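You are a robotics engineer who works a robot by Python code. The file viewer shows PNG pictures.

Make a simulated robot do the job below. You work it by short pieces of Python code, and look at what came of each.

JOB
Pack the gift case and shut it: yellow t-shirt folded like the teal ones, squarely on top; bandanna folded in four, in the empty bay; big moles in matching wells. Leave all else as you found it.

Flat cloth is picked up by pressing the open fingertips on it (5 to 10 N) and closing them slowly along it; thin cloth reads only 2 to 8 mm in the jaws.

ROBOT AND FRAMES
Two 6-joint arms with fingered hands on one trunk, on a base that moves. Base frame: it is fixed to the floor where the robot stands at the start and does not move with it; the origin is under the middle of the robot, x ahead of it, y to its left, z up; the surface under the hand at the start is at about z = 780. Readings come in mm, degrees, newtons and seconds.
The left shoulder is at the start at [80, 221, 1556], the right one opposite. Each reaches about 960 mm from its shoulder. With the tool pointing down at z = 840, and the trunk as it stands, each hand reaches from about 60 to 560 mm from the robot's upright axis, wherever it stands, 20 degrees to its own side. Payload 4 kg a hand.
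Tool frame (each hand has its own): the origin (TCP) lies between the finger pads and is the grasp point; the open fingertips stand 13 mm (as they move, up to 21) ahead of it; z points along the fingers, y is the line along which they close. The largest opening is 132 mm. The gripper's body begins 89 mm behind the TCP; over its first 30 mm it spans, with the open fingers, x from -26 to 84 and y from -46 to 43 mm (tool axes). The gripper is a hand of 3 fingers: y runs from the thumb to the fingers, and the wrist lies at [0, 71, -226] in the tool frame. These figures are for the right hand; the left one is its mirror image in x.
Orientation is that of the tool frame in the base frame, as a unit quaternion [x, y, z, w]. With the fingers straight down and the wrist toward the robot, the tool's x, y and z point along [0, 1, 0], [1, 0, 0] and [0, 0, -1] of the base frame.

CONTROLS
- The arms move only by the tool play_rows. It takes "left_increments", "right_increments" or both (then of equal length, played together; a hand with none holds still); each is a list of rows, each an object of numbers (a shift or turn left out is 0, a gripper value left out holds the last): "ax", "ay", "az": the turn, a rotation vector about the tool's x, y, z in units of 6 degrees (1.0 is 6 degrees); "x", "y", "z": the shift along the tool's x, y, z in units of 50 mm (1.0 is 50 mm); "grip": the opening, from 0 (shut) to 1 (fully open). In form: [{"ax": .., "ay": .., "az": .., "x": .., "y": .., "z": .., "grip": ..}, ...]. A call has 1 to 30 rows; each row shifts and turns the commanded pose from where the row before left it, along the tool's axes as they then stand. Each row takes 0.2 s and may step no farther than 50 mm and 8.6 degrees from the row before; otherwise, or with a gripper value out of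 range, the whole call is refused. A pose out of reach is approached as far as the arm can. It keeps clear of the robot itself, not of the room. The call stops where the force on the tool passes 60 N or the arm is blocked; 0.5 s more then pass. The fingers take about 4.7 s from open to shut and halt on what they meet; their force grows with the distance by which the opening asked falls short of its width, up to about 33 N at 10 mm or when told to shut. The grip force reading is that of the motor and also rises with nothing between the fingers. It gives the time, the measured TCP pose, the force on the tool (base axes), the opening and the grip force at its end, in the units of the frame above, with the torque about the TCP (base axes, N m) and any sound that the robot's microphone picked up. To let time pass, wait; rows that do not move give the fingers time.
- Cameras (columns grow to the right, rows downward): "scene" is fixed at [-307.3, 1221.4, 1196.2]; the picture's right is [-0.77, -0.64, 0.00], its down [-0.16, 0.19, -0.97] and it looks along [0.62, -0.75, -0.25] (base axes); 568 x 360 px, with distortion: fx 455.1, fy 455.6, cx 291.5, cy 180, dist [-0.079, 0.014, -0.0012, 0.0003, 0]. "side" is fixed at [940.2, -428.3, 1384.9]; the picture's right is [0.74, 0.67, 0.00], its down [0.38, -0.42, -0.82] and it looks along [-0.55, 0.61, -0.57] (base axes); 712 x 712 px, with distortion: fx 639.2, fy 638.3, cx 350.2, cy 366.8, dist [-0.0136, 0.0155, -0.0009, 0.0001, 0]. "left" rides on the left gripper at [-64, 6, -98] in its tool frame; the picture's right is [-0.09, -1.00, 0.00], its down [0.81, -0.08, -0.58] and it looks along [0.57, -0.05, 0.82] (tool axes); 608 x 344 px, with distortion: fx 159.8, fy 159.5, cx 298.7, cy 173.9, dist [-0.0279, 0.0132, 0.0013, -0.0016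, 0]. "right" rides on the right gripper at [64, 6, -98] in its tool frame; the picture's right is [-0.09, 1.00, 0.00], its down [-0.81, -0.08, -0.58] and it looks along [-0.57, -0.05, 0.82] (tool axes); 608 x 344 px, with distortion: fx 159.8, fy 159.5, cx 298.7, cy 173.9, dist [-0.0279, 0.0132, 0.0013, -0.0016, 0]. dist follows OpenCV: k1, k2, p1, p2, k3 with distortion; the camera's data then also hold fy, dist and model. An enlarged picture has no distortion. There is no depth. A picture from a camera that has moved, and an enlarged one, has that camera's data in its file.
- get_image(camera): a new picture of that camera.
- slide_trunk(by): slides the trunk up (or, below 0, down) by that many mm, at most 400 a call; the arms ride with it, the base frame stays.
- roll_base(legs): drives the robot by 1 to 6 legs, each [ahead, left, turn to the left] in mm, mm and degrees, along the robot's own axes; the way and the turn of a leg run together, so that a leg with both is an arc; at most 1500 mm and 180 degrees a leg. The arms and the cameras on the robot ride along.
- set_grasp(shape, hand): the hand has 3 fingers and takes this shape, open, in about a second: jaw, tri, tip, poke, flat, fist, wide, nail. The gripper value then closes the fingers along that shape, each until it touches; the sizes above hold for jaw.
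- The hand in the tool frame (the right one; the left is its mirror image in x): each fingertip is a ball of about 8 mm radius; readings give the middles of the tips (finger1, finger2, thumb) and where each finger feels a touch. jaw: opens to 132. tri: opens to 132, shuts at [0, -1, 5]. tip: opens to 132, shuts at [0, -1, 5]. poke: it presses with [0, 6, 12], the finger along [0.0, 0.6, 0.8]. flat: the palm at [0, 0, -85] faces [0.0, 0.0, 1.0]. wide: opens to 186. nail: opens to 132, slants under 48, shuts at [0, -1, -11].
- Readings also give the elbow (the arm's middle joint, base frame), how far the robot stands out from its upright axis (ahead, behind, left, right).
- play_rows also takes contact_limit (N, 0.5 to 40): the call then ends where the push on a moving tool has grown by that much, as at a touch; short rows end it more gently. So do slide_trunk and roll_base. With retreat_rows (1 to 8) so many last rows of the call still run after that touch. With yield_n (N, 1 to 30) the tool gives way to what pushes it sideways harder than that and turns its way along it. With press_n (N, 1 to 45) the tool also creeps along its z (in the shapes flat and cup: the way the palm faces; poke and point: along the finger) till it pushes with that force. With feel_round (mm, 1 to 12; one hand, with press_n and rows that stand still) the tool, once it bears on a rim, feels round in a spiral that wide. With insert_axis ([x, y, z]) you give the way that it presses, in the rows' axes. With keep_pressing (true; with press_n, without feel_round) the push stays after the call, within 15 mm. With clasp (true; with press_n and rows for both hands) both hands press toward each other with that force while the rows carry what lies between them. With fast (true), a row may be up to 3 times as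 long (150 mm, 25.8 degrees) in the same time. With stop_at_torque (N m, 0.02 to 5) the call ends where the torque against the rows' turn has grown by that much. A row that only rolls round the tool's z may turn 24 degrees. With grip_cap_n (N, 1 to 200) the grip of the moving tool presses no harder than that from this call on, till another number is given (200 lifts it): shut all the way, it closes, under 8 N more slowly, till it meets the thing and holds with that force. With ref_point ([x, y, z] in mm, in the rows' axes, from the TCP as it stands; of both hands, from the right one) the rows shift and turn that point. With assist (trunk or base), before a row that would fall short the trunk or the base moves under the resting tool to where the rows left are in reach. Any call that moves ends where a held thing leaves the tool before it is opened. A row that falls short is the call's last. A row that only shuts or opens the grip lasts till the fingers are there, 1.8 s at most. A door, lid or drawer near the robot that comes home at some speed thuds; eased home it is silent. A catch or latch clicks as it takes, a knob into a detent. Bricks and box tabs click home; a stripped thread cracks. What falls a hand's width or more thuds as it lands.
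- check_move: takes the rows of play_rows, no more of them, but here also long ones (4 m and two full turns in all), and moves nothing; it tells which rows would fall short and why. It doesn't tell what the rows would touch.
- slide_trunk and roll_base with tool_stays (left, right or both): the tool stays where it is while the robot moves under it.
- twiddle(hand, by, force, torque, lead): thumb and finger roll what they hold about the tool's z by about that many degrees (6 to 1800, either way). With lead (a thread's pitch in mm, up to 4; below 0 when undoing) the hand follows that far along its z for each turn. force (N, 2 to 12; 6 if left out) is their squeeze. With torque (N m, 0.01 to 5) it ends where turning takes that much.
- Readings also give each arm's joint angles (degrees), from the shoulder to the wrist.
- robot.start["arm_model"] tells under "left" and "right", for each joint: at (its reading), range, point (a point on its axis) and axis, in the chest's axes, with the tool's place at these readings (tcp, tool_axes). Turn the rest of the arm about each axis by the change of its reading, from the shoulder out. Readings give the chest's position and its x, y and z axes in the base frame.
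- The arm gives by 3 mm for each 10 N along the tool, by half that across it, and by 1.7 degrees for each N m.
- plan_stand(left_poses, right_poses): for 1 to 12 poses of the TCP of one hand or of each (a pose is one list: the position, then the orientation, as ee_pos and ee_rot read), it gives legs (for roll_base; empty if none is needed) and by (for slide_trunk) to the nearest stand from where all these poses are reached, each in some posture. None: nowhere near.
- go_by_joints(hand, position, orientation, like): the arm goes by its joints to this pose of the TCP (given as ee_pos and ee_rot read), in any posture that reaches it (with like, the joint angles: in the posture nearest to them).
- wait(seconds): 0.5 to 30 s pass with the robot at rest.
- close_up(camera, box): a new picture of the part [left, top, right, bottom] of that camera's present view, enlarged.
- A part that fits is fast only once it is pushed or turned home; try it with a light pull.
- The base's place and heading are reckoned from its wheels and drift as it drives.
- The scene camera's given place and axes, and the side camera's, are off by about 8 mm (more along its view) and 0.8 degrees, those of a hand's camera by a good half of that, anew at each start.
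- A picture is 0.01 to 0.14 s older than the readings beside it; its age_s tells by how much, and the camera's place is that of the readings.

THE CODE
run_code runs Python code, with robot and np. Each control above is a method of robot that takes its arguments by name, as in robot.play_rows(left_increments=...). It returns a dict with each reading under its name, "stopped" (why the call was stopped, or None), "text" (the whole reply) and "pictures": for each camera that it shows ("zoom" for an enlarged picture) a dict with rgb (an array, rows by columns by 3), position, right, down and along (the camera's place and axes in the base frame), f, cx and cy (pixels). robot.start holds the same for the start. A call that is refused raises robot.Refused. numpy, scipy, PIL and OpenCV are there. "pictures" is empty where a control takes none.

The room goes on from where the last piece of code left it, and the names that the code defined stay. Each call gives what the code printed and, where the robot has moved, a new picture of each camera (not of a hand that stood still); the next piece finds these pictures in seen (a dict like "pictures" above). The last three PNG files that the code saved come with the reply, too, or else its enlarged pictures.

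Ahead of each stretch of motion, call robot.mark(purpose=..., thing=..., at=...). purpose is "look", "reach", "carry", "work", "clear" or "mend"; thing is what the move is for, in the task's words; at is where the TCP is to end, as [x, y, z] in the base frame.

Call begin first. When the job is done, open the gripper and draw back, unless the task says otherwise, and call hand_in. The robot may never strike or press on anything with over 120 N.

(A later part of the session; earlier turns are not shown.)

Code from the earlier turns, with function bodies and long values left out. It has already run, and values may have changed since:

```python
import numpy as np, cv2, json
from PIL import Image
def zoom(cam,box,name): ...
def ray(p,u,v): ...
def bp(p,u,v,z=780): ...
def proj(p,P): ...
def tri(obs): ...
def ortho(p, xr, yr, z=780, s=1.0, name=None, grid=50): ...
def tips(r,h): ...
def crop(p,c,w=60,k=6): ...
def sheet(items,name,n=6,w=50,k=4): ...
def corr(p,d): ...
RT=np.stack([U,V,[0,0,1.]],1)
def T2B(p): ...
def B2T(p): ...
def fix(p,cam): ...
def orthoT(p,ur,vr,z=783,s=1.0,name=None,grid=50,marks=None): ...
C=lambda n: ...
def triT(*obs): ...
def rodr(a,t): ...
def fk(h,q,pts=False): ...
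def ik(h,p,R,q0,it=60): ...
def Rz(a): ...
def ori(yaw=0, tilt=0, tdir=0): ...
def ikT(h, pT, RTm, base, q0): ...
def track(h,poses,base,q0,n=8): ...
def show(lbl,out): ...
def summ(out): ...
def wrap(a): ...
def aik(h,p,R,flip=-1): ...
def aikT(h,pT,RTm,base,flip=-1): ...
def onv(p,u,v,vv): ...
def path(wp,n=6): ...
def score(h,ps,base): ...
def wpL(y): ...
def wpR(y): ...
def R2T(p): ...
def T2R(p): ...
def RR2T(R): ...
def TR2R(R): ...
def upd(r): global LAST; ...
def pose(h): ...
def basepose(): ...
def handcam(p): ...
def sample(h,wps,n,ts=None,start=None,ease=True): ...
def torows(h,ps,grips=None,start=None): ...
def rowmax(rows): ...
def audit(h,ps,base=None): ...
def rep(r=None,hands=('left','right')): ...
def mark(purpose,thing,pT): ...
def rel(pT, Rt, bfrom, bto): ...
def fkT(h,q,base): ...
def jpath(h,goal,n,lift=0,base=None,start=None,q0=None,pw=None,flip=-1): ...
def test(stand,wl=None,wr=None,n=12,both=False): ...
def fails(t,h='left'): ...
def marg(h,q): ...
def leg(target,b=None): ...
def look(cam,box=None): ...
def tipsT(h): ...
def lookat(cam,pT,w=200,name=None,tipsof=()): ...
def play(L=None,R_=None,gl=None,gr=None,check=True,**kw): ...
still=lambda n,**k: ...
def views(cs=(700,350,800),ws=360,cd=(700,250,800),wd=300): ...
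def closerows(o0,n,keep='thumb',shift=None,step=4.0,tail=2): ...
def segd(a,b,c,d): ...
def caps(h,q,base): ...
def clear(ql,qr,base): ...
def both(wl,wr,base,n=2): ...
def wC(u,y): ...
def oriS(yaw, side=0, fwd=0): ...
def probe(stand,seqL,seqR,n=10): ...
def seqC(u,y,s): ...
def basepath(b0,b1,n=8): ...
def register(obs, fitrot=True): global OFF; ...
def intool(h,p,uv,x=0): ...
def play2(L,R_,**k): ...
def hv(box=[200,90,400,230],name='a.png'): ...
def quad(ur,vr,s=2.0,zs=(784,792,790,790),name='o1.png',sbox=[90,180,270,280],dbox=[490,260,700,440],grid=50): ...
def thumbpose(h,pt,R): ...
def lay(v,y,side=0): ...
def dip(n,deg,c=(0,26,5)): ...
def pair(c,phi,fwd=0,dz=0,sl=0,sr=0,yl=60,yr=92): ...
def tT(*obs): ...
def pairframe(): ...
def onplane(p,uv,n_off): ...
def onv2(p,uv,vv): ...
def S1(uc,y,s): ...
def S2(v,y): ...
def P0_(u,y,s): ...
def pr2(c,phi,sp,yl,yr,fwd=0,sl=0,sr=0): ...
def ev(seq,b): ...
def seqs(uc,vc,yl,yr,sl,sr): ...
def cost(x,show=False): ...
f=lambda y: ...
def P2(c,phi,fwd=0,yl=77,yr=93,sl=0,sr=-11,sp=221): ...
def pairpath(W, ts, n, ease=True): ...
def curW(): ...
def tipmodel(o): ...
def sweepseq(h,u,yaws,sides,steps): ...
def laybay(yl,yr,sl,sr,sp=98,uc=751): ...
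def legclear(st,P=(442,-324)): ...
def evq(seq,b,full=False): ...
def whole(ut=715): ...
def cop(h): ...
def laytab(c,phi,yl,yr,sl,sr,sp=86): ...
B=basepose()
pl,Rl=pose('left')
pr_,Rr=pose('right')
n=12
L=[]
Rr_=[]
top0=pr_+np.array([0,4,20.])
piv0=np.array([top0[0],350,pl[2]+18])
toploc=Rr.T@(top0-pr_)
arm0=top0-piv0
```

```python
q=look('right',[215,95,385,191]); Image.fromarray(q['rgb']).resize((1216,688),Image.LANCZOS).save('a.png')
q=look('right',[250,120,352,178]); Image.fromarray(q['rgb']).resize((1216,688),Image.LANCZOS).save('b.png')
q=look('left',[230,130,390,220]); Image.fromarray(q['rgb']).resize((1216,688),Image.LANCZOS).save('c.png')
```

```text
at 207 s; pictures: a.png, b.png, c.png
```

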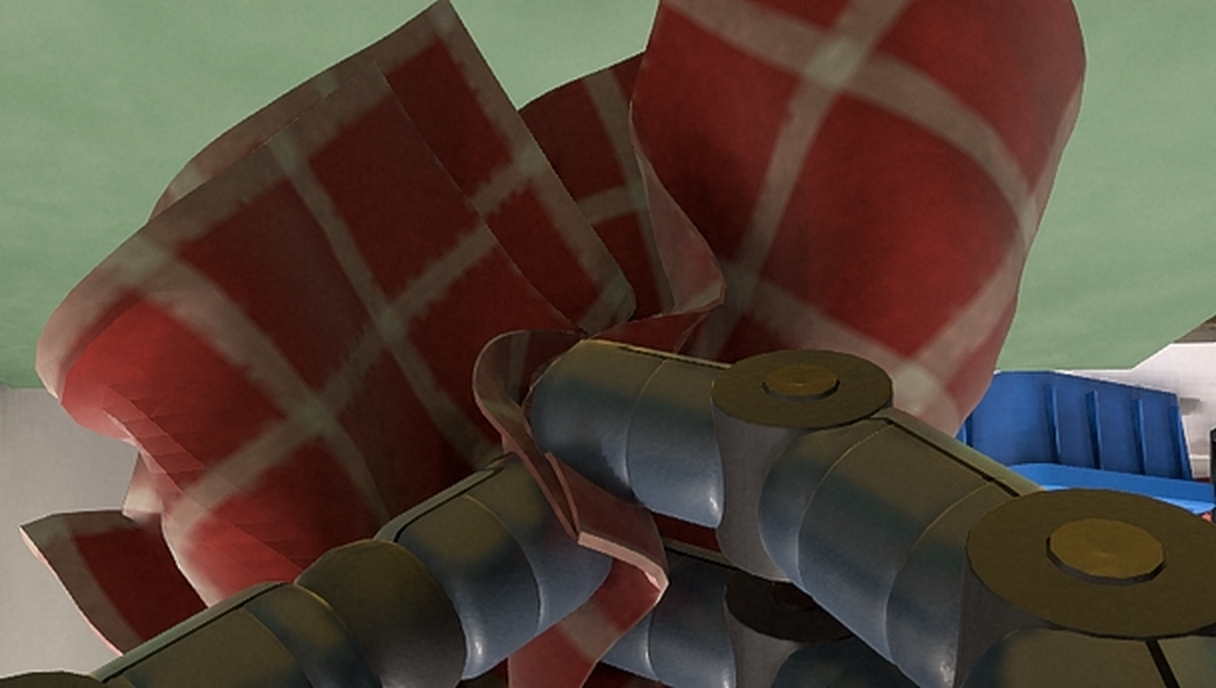

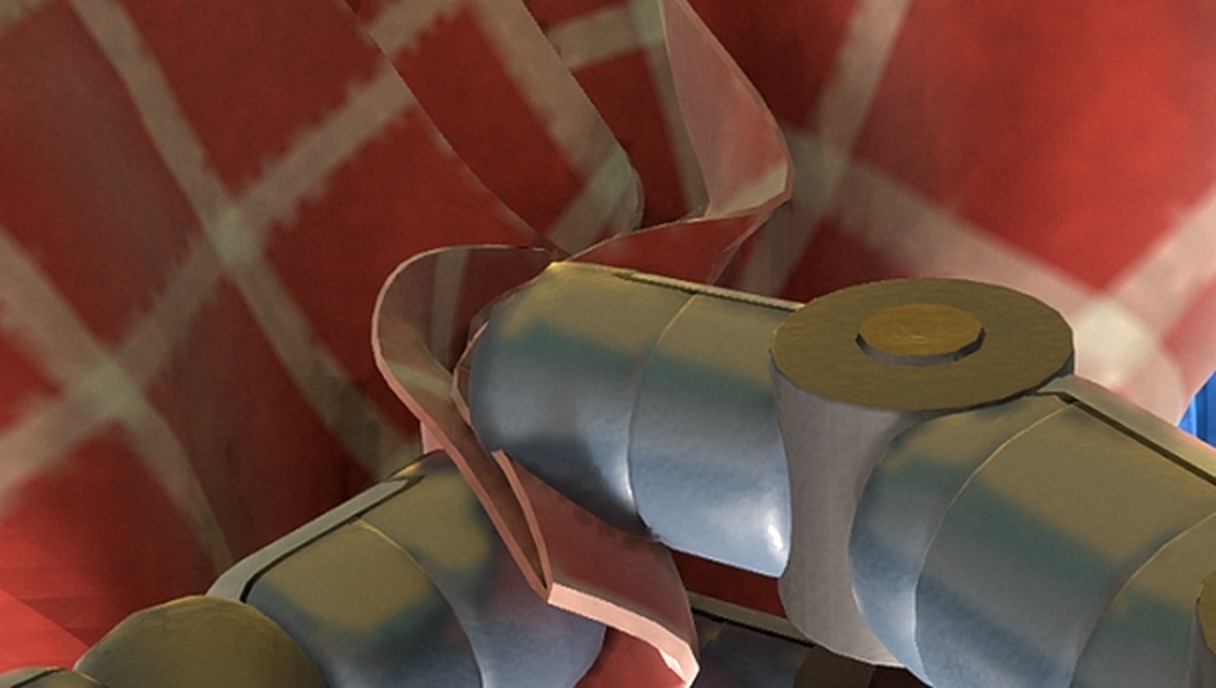

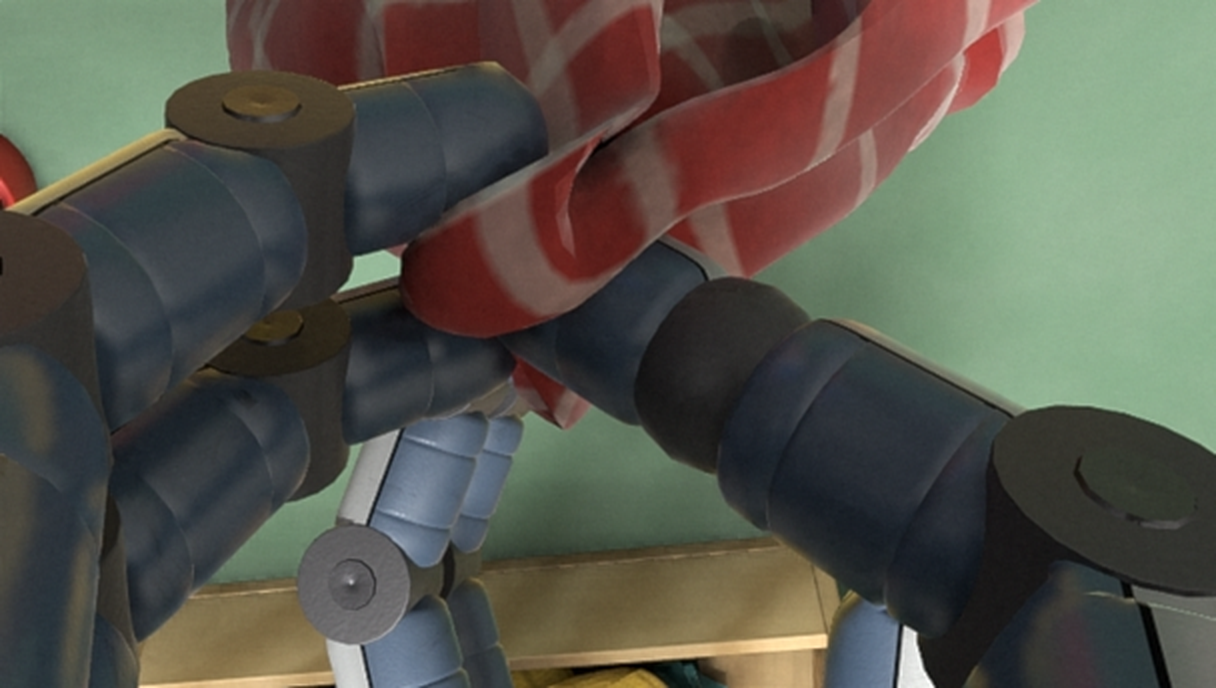

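```python
mark('mend','bandanna (true up the inner layers)',pose('right')[0])
r=robot.play_rows(right_increments=[dict(grip=16/132),dict(grip=24/132),dict(grip=32/132)]+still(3)); rep(r)
qa=lookat('scene',(790,330,920),330,'a.png');qb=lookat('side',(790,330,920),280,'b.png'); hb=look('right',[200,60,400,200]);Image.fromarray(hb['rgb']).resize((1216,688),Image.LANCZOS).save('c.png')
```

```text
t 209.6 stopped None {}
left T [ 788.4  360.3 1005.6] y [-0.97  0.24  0.03] z [-0.04 -0.02 -1.  ] F [0.1, 0.0, -0.1] open 10.1 gf 33.2 tips [[-12.1, 7.5, 3.1], [12.3, 7.6, 2.3], [0.2, -2.9, -1.6]] {}
right T [792.6 320.1 952.1] y [-1.   -0.07 -0.05] z [-0.02  0.74 -0.67] F [-0.4, -1.9, 0.7] open 30.8 gf 0.1 tips [[12.0, 23.9, 5.0], [-12.9, 24.2, 5.1], [0.1, -26.0, 3.3]] {}
at 210 s; pictures: scene, right, side, a.png, b.png, c.png
```

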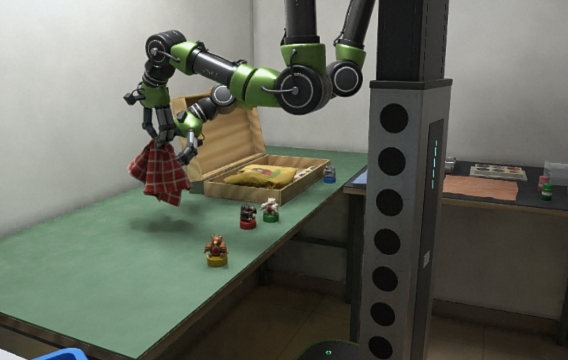

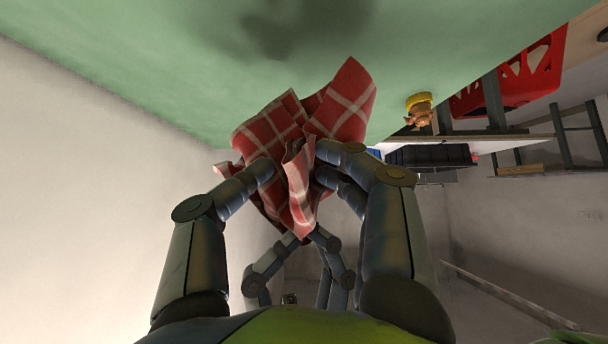

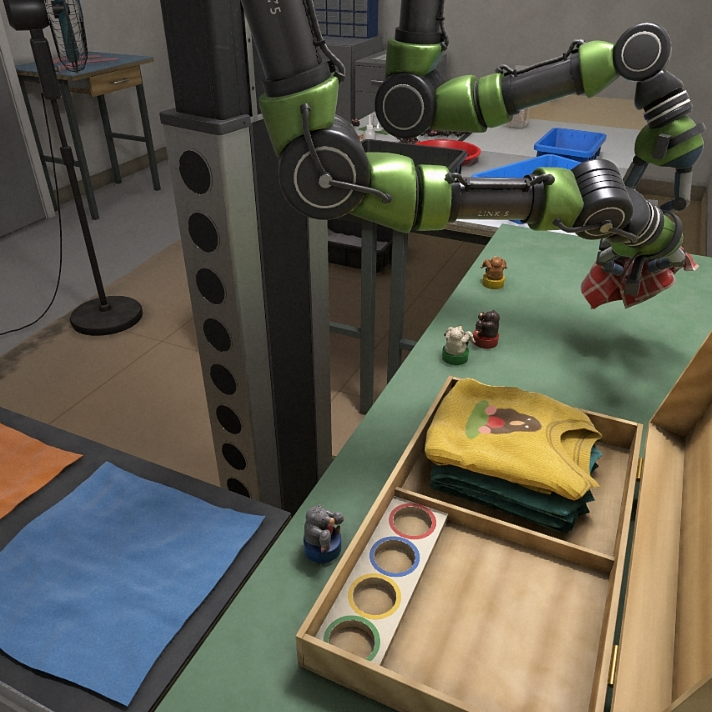

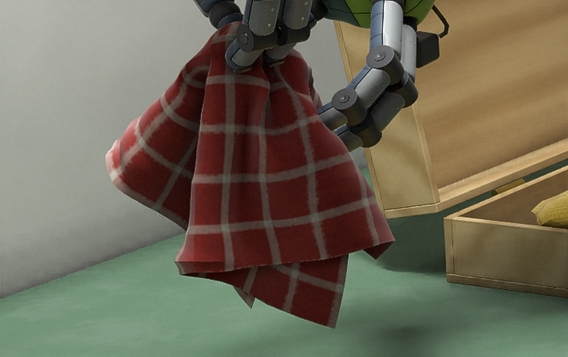

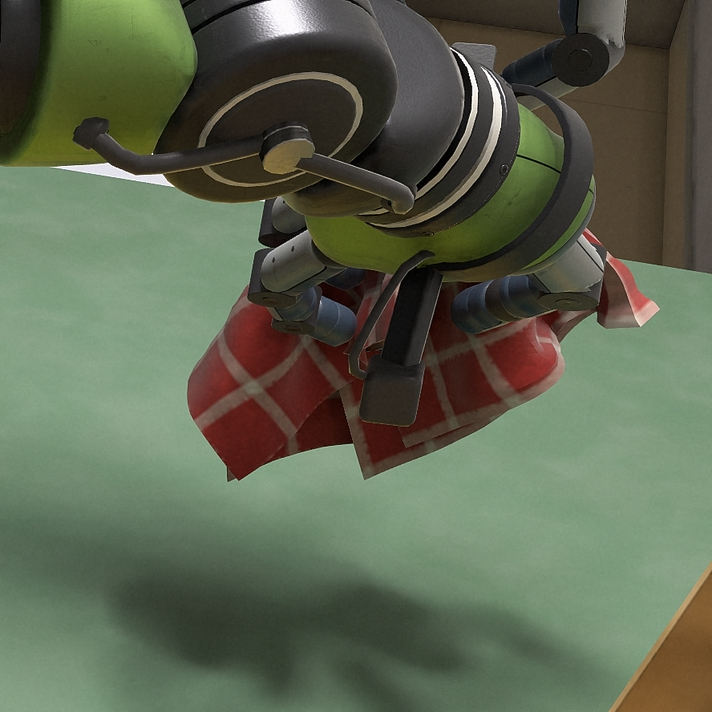

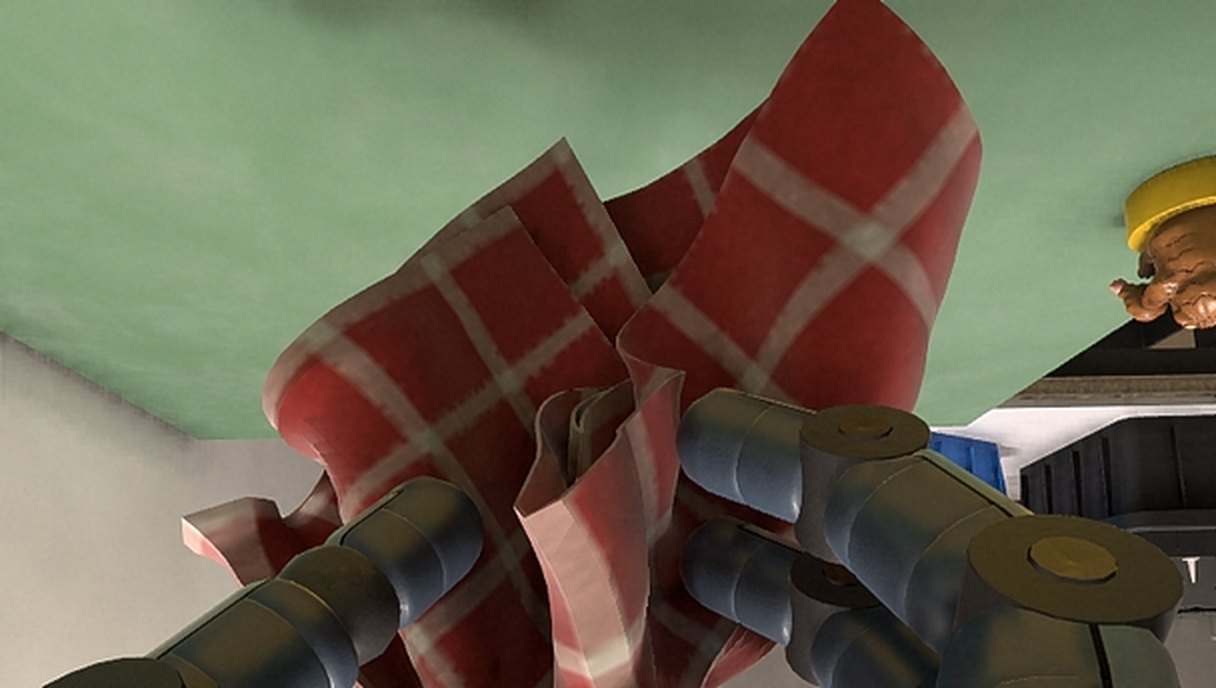

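```python
hb=look('right',[260,120,340,165]);print(hb['rgb'].shape);Image.fromarray(hb['rgb']).resize((1216,688),Image.LANCZOS).save('a.png')
qa=lookat('scene',(790,325,950),170,'b.png',('right',)); qb=lookat('side',(790,320,940),130,'c.png',('right',))
```

```text
(346, 608, 3)
at 210 s; pictures: a.png, b.png, c.png
```

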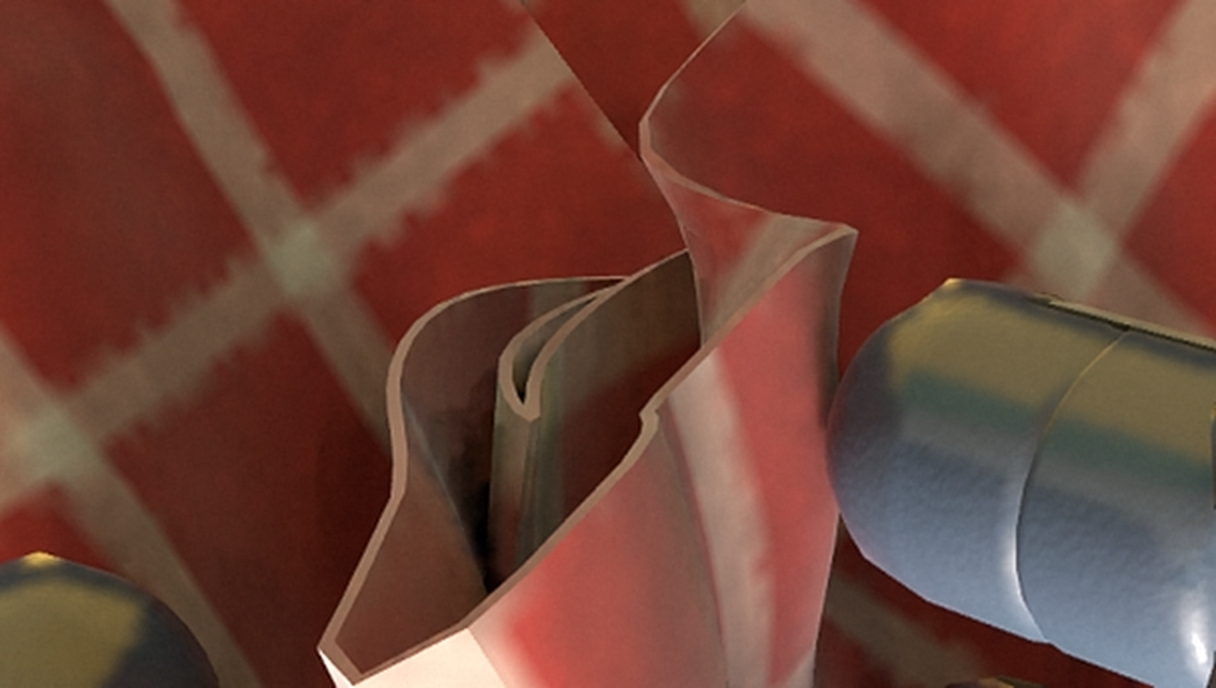

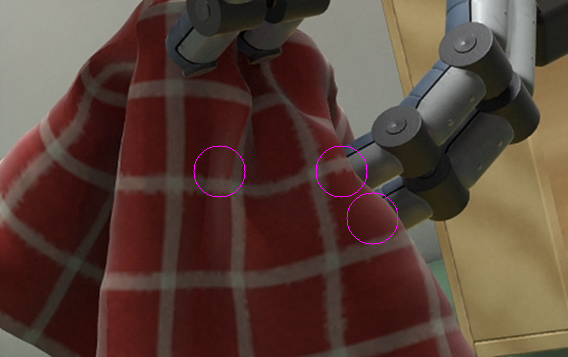

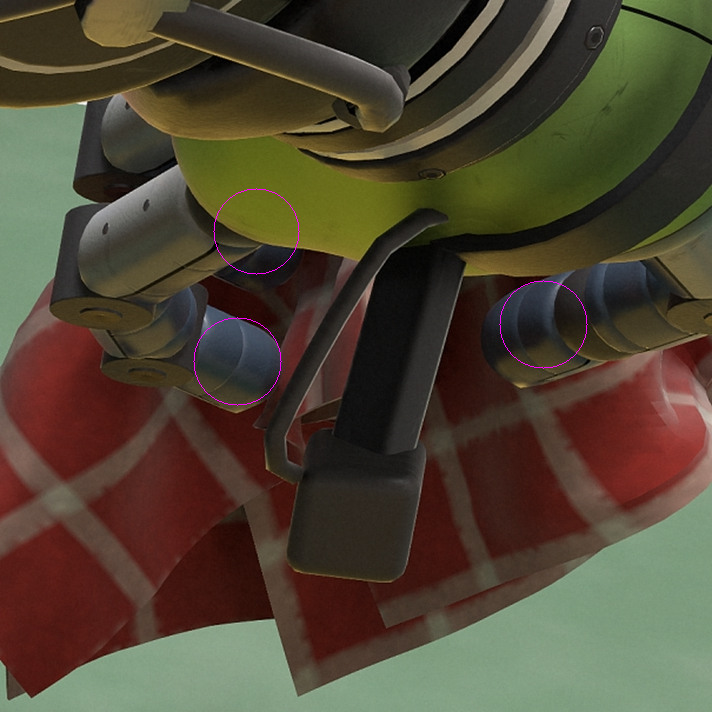

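```python
def intool(h,p,u,v,xs):
    P,R=pose(h); o=R.T@(B2T(p['position'])-P); d=R.T@(RT.T@ray(p,u,v))
    return [np.round(o+d*(x-o[0])/d[0],1).tolist() for x in xs]
print('outer crest',intool('right',hb,167,332,(15,20,25,30)))
print('inner crest',intool('right',hb,262,207,(5,10,15,20,25)))
print('L4 kink',intool('right',hb,427,116,(15,20,25)))
print('L4 kink tri',tT((hb,427,116),(qb,256,426)))
P,R=pose('right'); print(R.T@(np.array(tT((hb,427,116),(qb,256,426))[0])-P))
```

```text
outer crest [[15.0, -8.9, -13.2], [20.0, -7.4, -21.6], [25.0, -5.9, -30.0], [30.0, -4.4, -38.4]]
inner crest [[5.0, -3.1, 29.9], [10.0, -2.3, 19.3], [15.0, -1.6, 8.7], [20.0, -0.8, -1.9], [25.0, -0.0, -12.5]]
L4 kink [[15.0, 16.0, 27.8], [20.0, 15.0, 15.3], [25.0, 14.0, 2.8]]
L4 kink tri ([776.2, 334.6, 918.6], np.float64(9.3))
[13.73093363 17.01501203 33.48622167]
at 210 s; pictures: none, as the robot has not moved
```

```python
qa=lookat('scene',(795,325,975),110,'b.png',('right',))
im=qa['im'].copy(); P,R=pose('right')
for x in (-40,-20,0,20):
    for z in (-30,-20,-10):
        uv=proj(qa,T2B(P+R@[x,-4,z]))[0]; cv2.circle(im,(int(uv[0]),int(uv[1])),2,(0,255,255) if z==-20 else (0,255,0),-1)
Image.fromarray(im).resize((1136,714),Image.LANCZOS).save('b.png')
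hb=look('right',[220,140,390,236]); im=hb['rgb'].copy()
for x in (-40,-20,0,20):
    for z in (-30,-20,-10):
        uv=proj(hb,T2B(P+R@[x,-4,z]))[0]; cv2.circle(im,(int(uv[0]),int(uv[1])),2,(0,255,255) if z==-20 else (0,255,0),-1)
Image.fromarray(im).resize((1216,688),Image.LANCZOS).save('a.png')
ha=look('left',[240,190,380,270]); im=ha['rgb'].copy()
for x in (-40,-20,0,20):
    for z in (-30,-20,-10):
        uv=proj(ha,T2B(P+R@[x,-4,z]))[0]; cv2.circle(im,(int(uv[0]),int(uv[1])),2,(0,255,255) if z==-20 else (0,255,0),-1)
Image.fromarray(im).resize((1216,688),Image.LANCZOS).save('c.png')
```

```text
at 210 s; pictures: b.png, a.png, c.png
```

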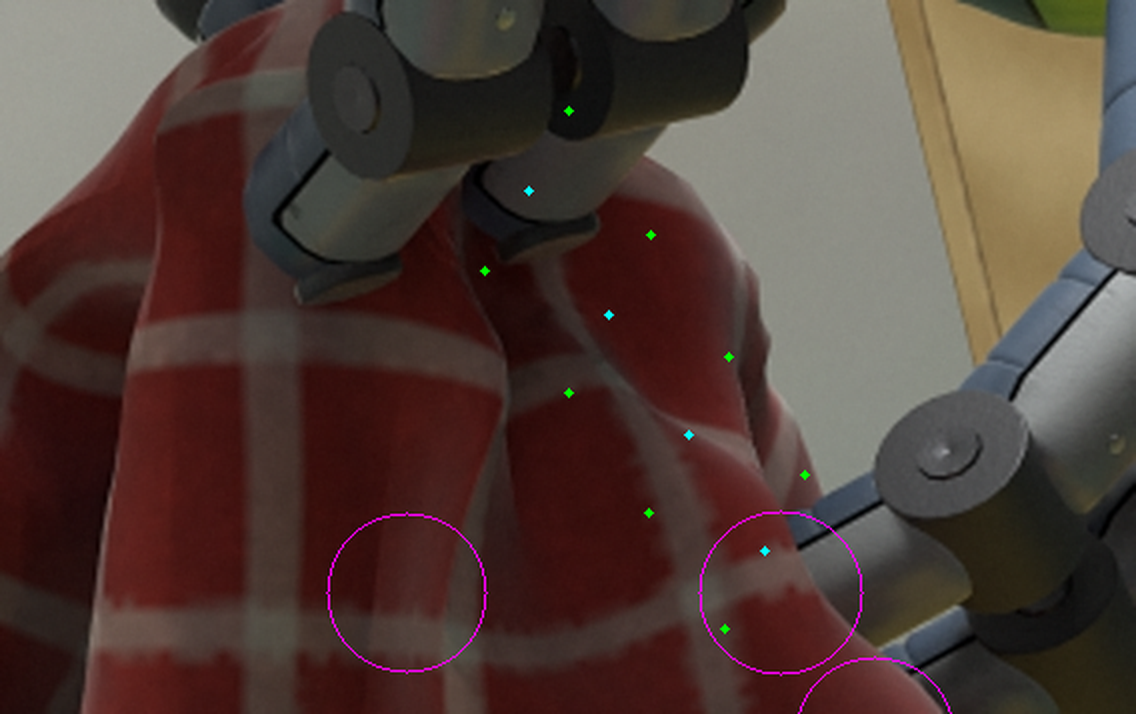

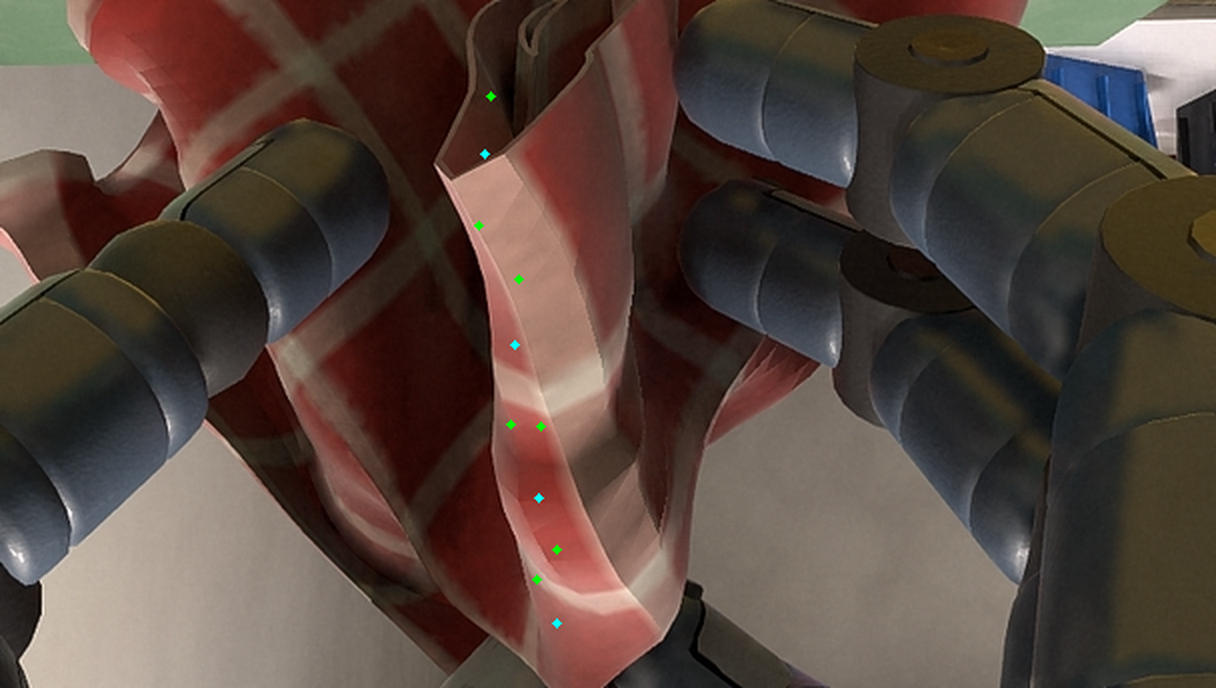

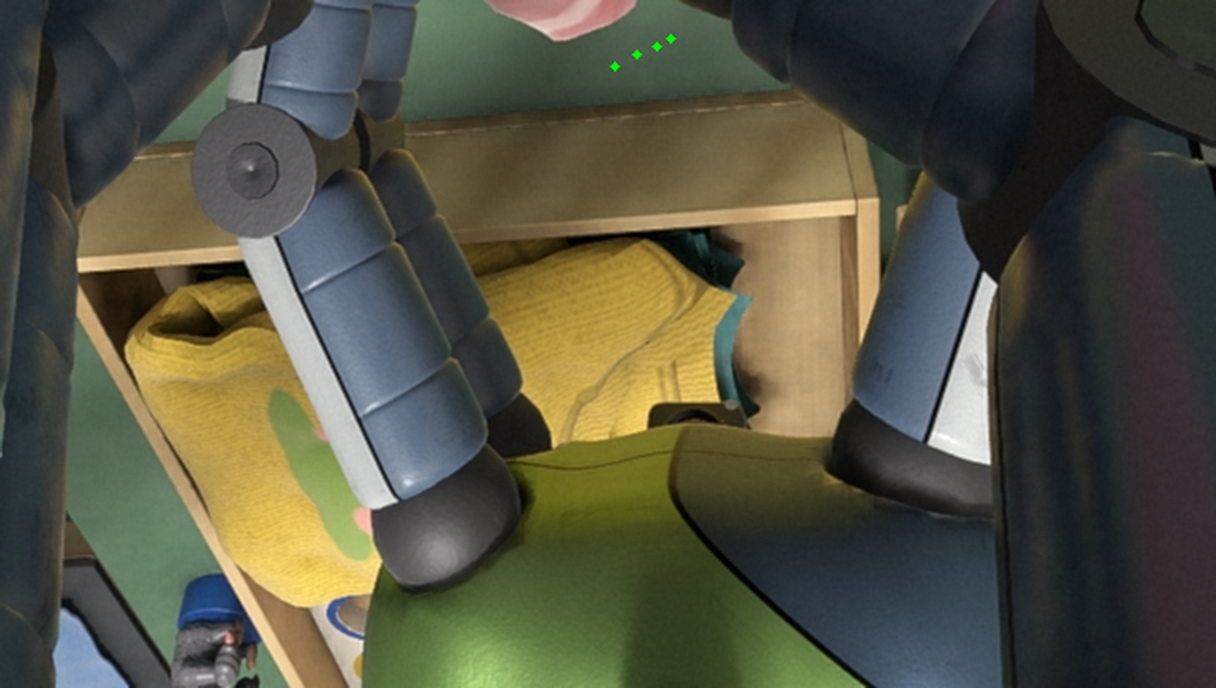

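```python
mark('mend','bandanna (grip all four layers)',pose('right')[0])
rows=[dict(z=2.5/50,y=0,grip=g/132) for g in (28,24,20)]+[dict(y=0.001,grip=g/132) for g in (15,10,5,0)]+still(4)
r=robot.play_rows(right_increments=rows); rep(r)
qa=lookat('scene',(790,330,920),330,'a.png'); hb=look('right',[215,95,385,191]);Image.fromarray(hb['rgb']).resize((1216,688),Image.LANCZOS).save('c.png')
```

```text
t 212.3 stopped None {}
left T [ 788.4  360.4 1005.6] y [-0.97  0.24  0.03] z [-0.04 -0.02 -1.  ] F [0.1, 0.2, -0.2] open 10.1 gf 32.7 tips [[-12.1, 7.5, 3.1], [12.3, 7.6, 2.3], [0.2, -2.9, -1.6]] {}
right T [792.5 325.7 946.9] y [-1.   -0.07 -0.05] z [-0.02  0.74 -0.67] F [0.4, -2.6, 0.8] open 11.5 gf 32.9 tips [[12.6, 7.1, 1.3], [-12.1, 7.7, 1.8], [-0.2, -4.9, -1.6]] {}
at 213 s; pictures: scene, right, side, a.png, c.png
```

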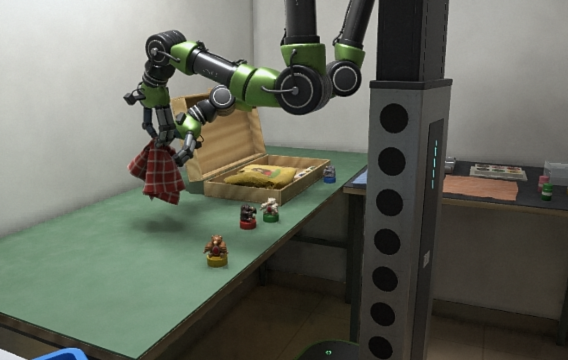

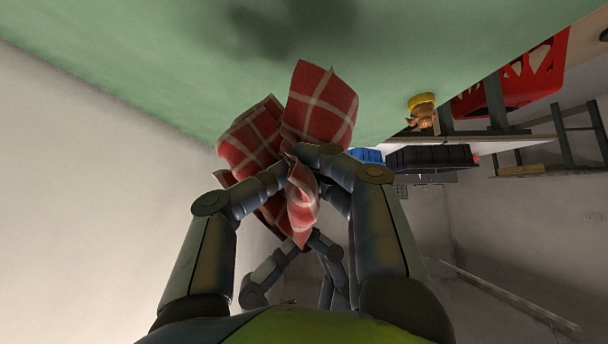

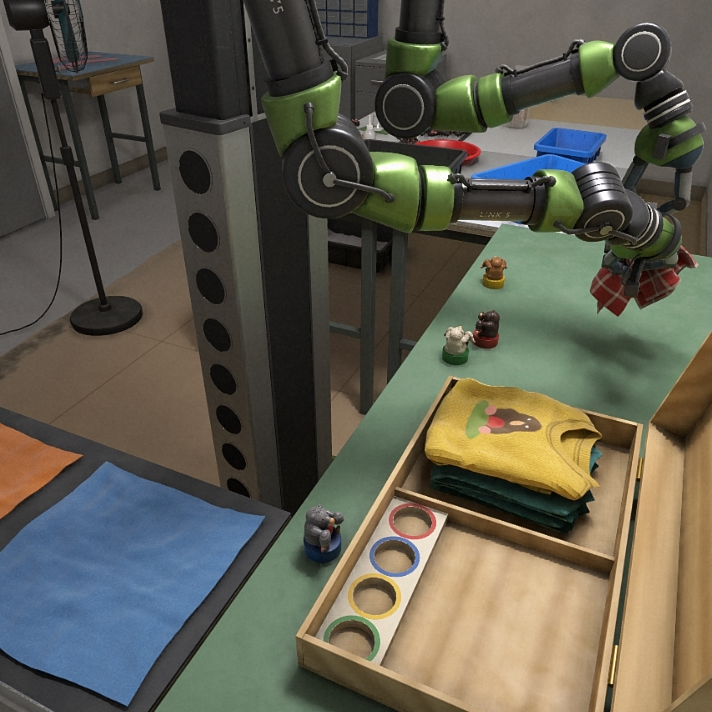

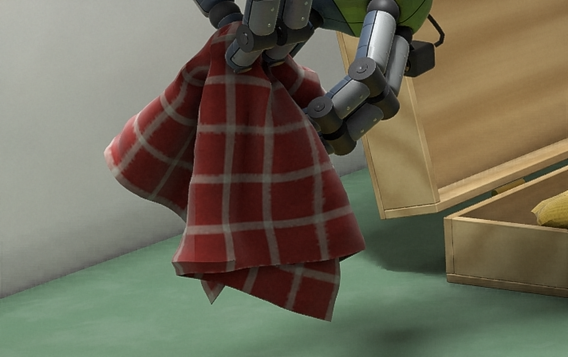

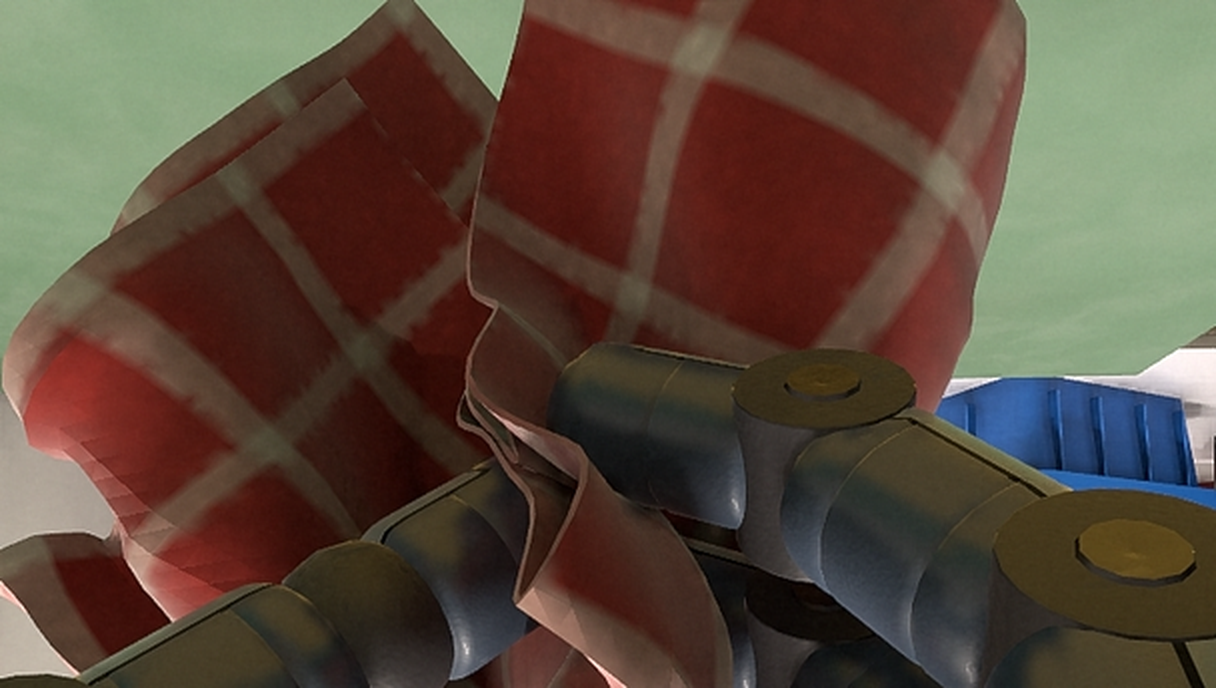

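```python
def layneg(sr0=-28,sr1=-18,uc=751,sp=83):
    return [pr2((uc-8,-50,1000),20,sp,76,98,0,3,sr0),pr2((uc,-130,950),8,sp,76,98,-3,3,sr0),pr2((uc,-190,900),3,sp,76,98,-3,3,(sr0+sr1)/2),pr2((uc,-255,850),0,sp,76,98,0,3,sr1),pr2((uc,-318,810),0,sp,76,98,5,3,sr1)]
out=[]
for u in (230,260,290,320):
  for v in (-40,-10,20,50,80):
    for hd in (-10,-20,-30,-40):
      for ch in (1460,1520):
        st=(u,v,hd,ch)
        if legclear(st)<35: continue
        e_=evq(layneg(),st); e2=evq(laybay(76,98,3,-20,sp=83),st); out.append((min(e_[0],e_[1],e_[2]+5),st,e_,e2))
out.sort(key=lambda o:-o[0])
for o in out[:12]: print(o,evq(layneg(),o[1],True))
```

```text
(19, (290, 80, -40, 1460), (19, 24, 35), (34, 29, 36)) [(19, 26, 42), (24, 24, 42), (33, 26, 38), (43, 30, 35), (19, 33, 35)]
(17, (290, 50, -40, 1460), (17, 25, 35), (31, 29, 36)) [(17, 27, 42), (22, 25, 42), (31, 26, 38), (40, 30, 35), (28, 32, 35)]
(17, (320, 80, -40, 1460), (17, 20, 35), (30, 24, 36)) [(17, 21, 42), (25, 20, 42), (33, 22, 38), (40, 25, 35), (26, 28, 35)]
(16, (260, -40, -40, 1520), (16, 28, 17), (30, 17, 24)) [(16, 34, 17), (22, 32, 25), (28, 34, 25), (35, 37, 28), (24, 28, 35)]
(16, (260, -10, -40, 1520), (16, 28, 33), (32, 20, 33)) [(17, 32, 33), (25, 31, 37), (31, 32, 36), (38, 37, 35), (16, 28, 35)]
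(16, (260, 50, -40, 1460), (16, 29, 35), (35, 33, 35)) [(16, 31, 42), (22, 29, 42), (31, 31, 38), (43, 34, 35), (21, 37, 35)]
(16, (290, 20, -30, 1460), (16, 21, 35), (34, 22, 36)) [(16, 24, 42), (22, 21, 42), (31, 21, 38), (43, 23, 35), (21, 24, 35)]
(15, (230, -40, -40, 1520), (15, 17, 14), (35, 0, 23)) [(15, 38, 14), (22, 37, 19), (31, 38, 20), (39, 32, 25), (15, 17, 35)]
(15, (320, 50, -30, 1460), (19, 15, 35), (33, 18, 36)) [(20, 18, 42), (25, 15, 42), (34, 16, 38), (43, 19, 35), (19, 20, 35)]
(15, (320, 50, -40, 1460), (15, 20, 35), (27, 24, 36)) [(15, 23, 42), (23, 20, 42), (30, 22, 38), (36, 25, 35), (34, 27, 35)]
(14, (290, 20, -40, 1460), (14, 26, 35), (28, 28, 32)) [(14, 28, 42), (20, 26, 42), (29, 27, 38), (36, 30, 35), (35, 31, 35)]
(14, (290, 20, -40, 1520), (14, 25, 35), (31, 29, 36)) [(14, 26, 42), (23, 25, 42), (30, 27, 38), (38, 31, 35), (16, 34, 35)]
at 213 s; pictures: none, as the robot has not moved
```

```python
q=look('scene',[250,170,568,360]); im=np.clip(q['rgb'].astype(float)**0.6*255**0.4*1.3,0,255).astype(np.uint8)
def drawbase(im,q,st,z,col):
    pts=[np.array([st[0],st[1],0])+Rz(st[2])@np.array([a,b,z]) for a,b in((235,245),(235,-245),(-235,-245),(-235,245))]
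    uv=np.array([proj(q,T2B(p))[0] for p in pts]).astype(np.int32); cv2.polylines(im,[uv],True,col,1)
drawbase(im,q,(285,0,-40),0,(255,255,0));drawbase(im,q,(285,0,-40),280,(0,255,255));drawbase(im,q,basepose(),280,(255,0,255))
for z in (0,300,700): 
    uv=proj(q,T2B((442,-324,z)))[0]; cv2.circle(im,(int(uv[0]),int(uv[1])),3,(255,0,0),-1)
Image.fromarray(im).resize((1136,int(1136*im.shape[0]/im.shape[1])),Image.LANCZOS).save('a.png')
q2=look('side',[0,300,400,700]); im=np.clip(q2['rgb'].astype(float)**0.6*255**0.4*1.2,0,255).astype(np.uint8)
drawbase(im,q2,(285,0,-40),280,(0,255,255));drawbase(im,q2,basepose(),280,(255,0,255)); Image.fromarray(im).save('b.png')
q3=look('right',[340,60,608,212]); im=np.clip(q3['rgb'].astype(float)**0.6*255**0.4*1.1,0,255).astype(np.uint8); Image.fromarray(im).resize((1216,688)).save('c.png')
print([round(legclear(b)) for b in basepath(basepose(),(285,0,-40,1520))])
```

```text
[192, 158, 122, 89, 61, 48, 55, 65, 72]
at 213 s; pictures: a.png, b.png, c.png
```

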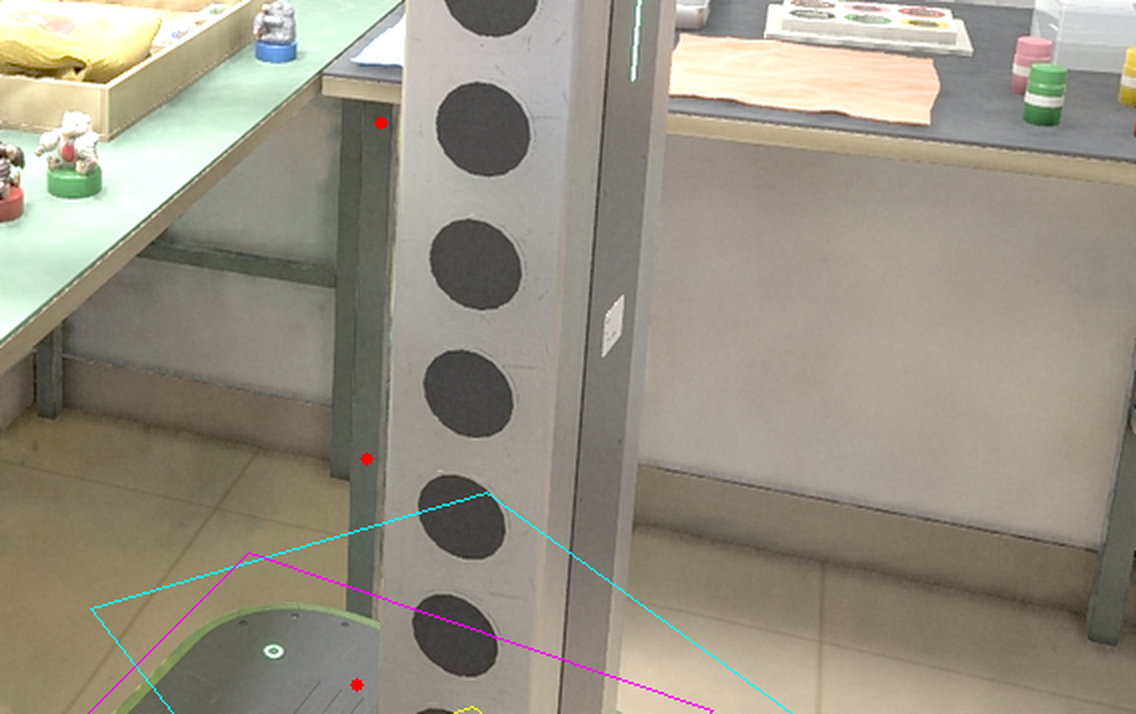

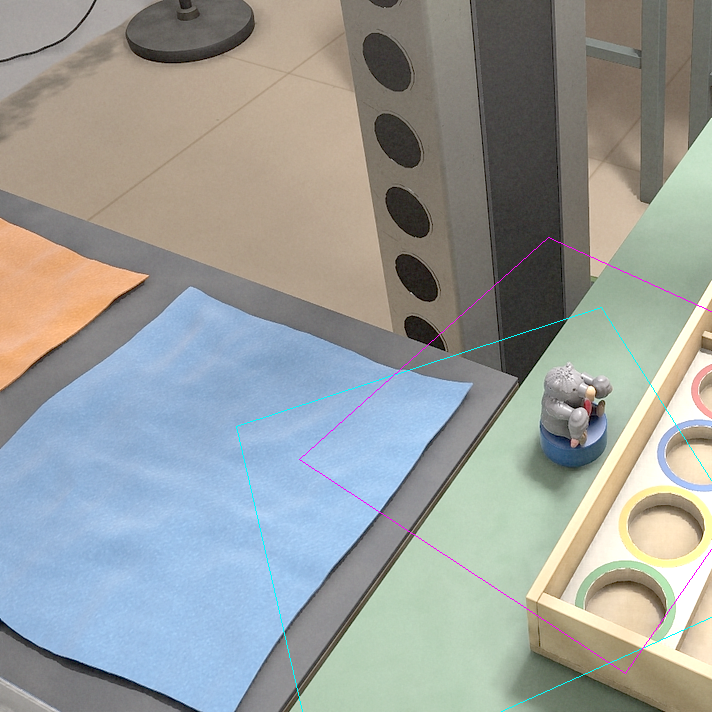

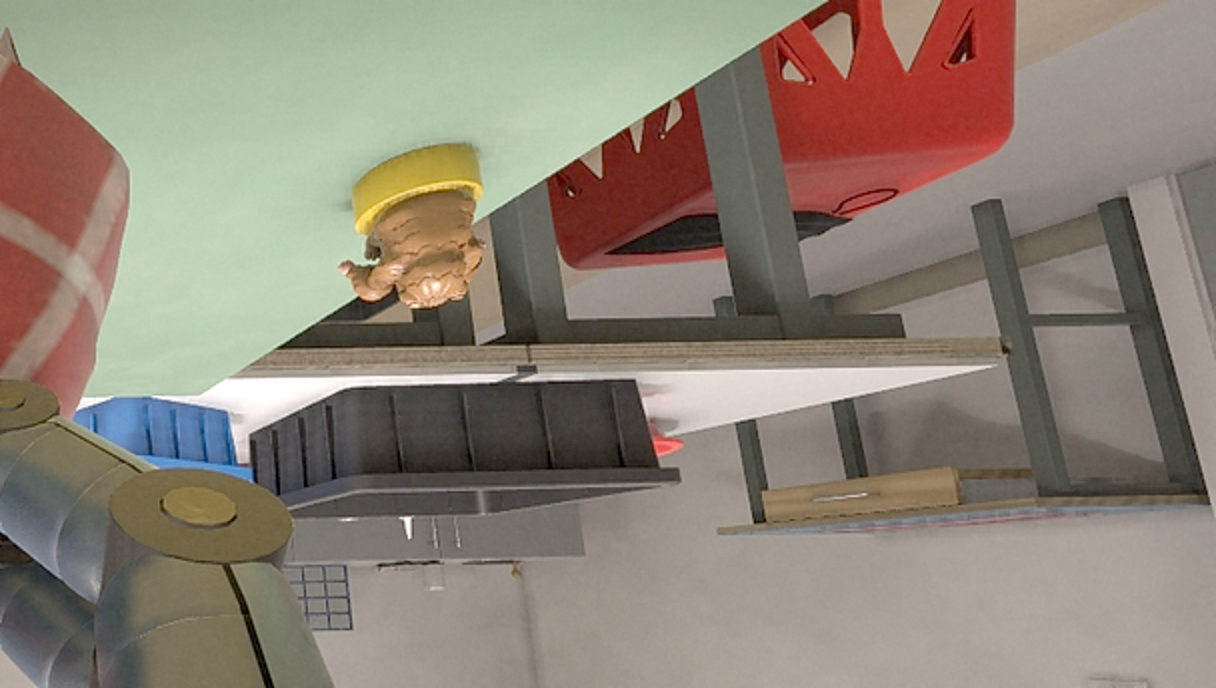

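```python
ps=look('scene');pd=look('side');B=basepose()
def inbase(P): return np.round(Rz(-B[2])@(np.array(P)-[B[0],B[1],0]))
for z in (1080,1100,1120):
    print(z,'side',[inbase(B2T(bp(pd,u,v,z))).tolist() for u,v in((162,113),(218,128),(249,119),(325,97))])
im=np.clip(ps['rgb'].astype(float)**0.6*255**0.4,0,255).astype(np.uint8).copy(); im2=np.clip(pd['rgb'].astype(float)**0.6*255**0.4,0,255).astype(np.uint8).copy()
for a,col in((-150,(255,0,0)),(-100,(255,255,0)),(-50,(0,255,0)),(0,(0,255,255)),(50,(255,0,255))):
    for b_ in (-130,130):
        for I,p_ in((im,ps),(im2,pd)):
            uv=np.array([proj(p_,T2B(np.array([B[0],B[1],0])+Rz(B[2])@[a,b_,z]))[0] for z in (700,1100)]).astype(np.int32); cv2.polylines(I,[uv],False,col,1)
Image.fromarray(im[:,300:520]).resize((660,1080)).save('a.png');Image.fromarray(im2[50:450,100:400]).resize((750,1000)).save('b.png')
```

```text
1080 side [[-467.0, 129.0, 1080.0], [-291.0, 104.0, 1080.0], [-289.0, 185.0, 1080.0], [-282.0, 421.0, 1080.0]]
1100 side [[-395.0, 69.0, 1100.0], [-232.0, 45.0, 1100.0], [-229.0, 121.0, 1100.0], [-223.0, 342.0, 1100.0]]
1120 side [[-324.0, 9.0, 1120.0], [-172.0, -13.0, 1120.0], [-170.0, 57.0, 1120.0], [-164.0, 262.0, 1120.0]]
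at 213 s; pictures: a.png, b.png
```

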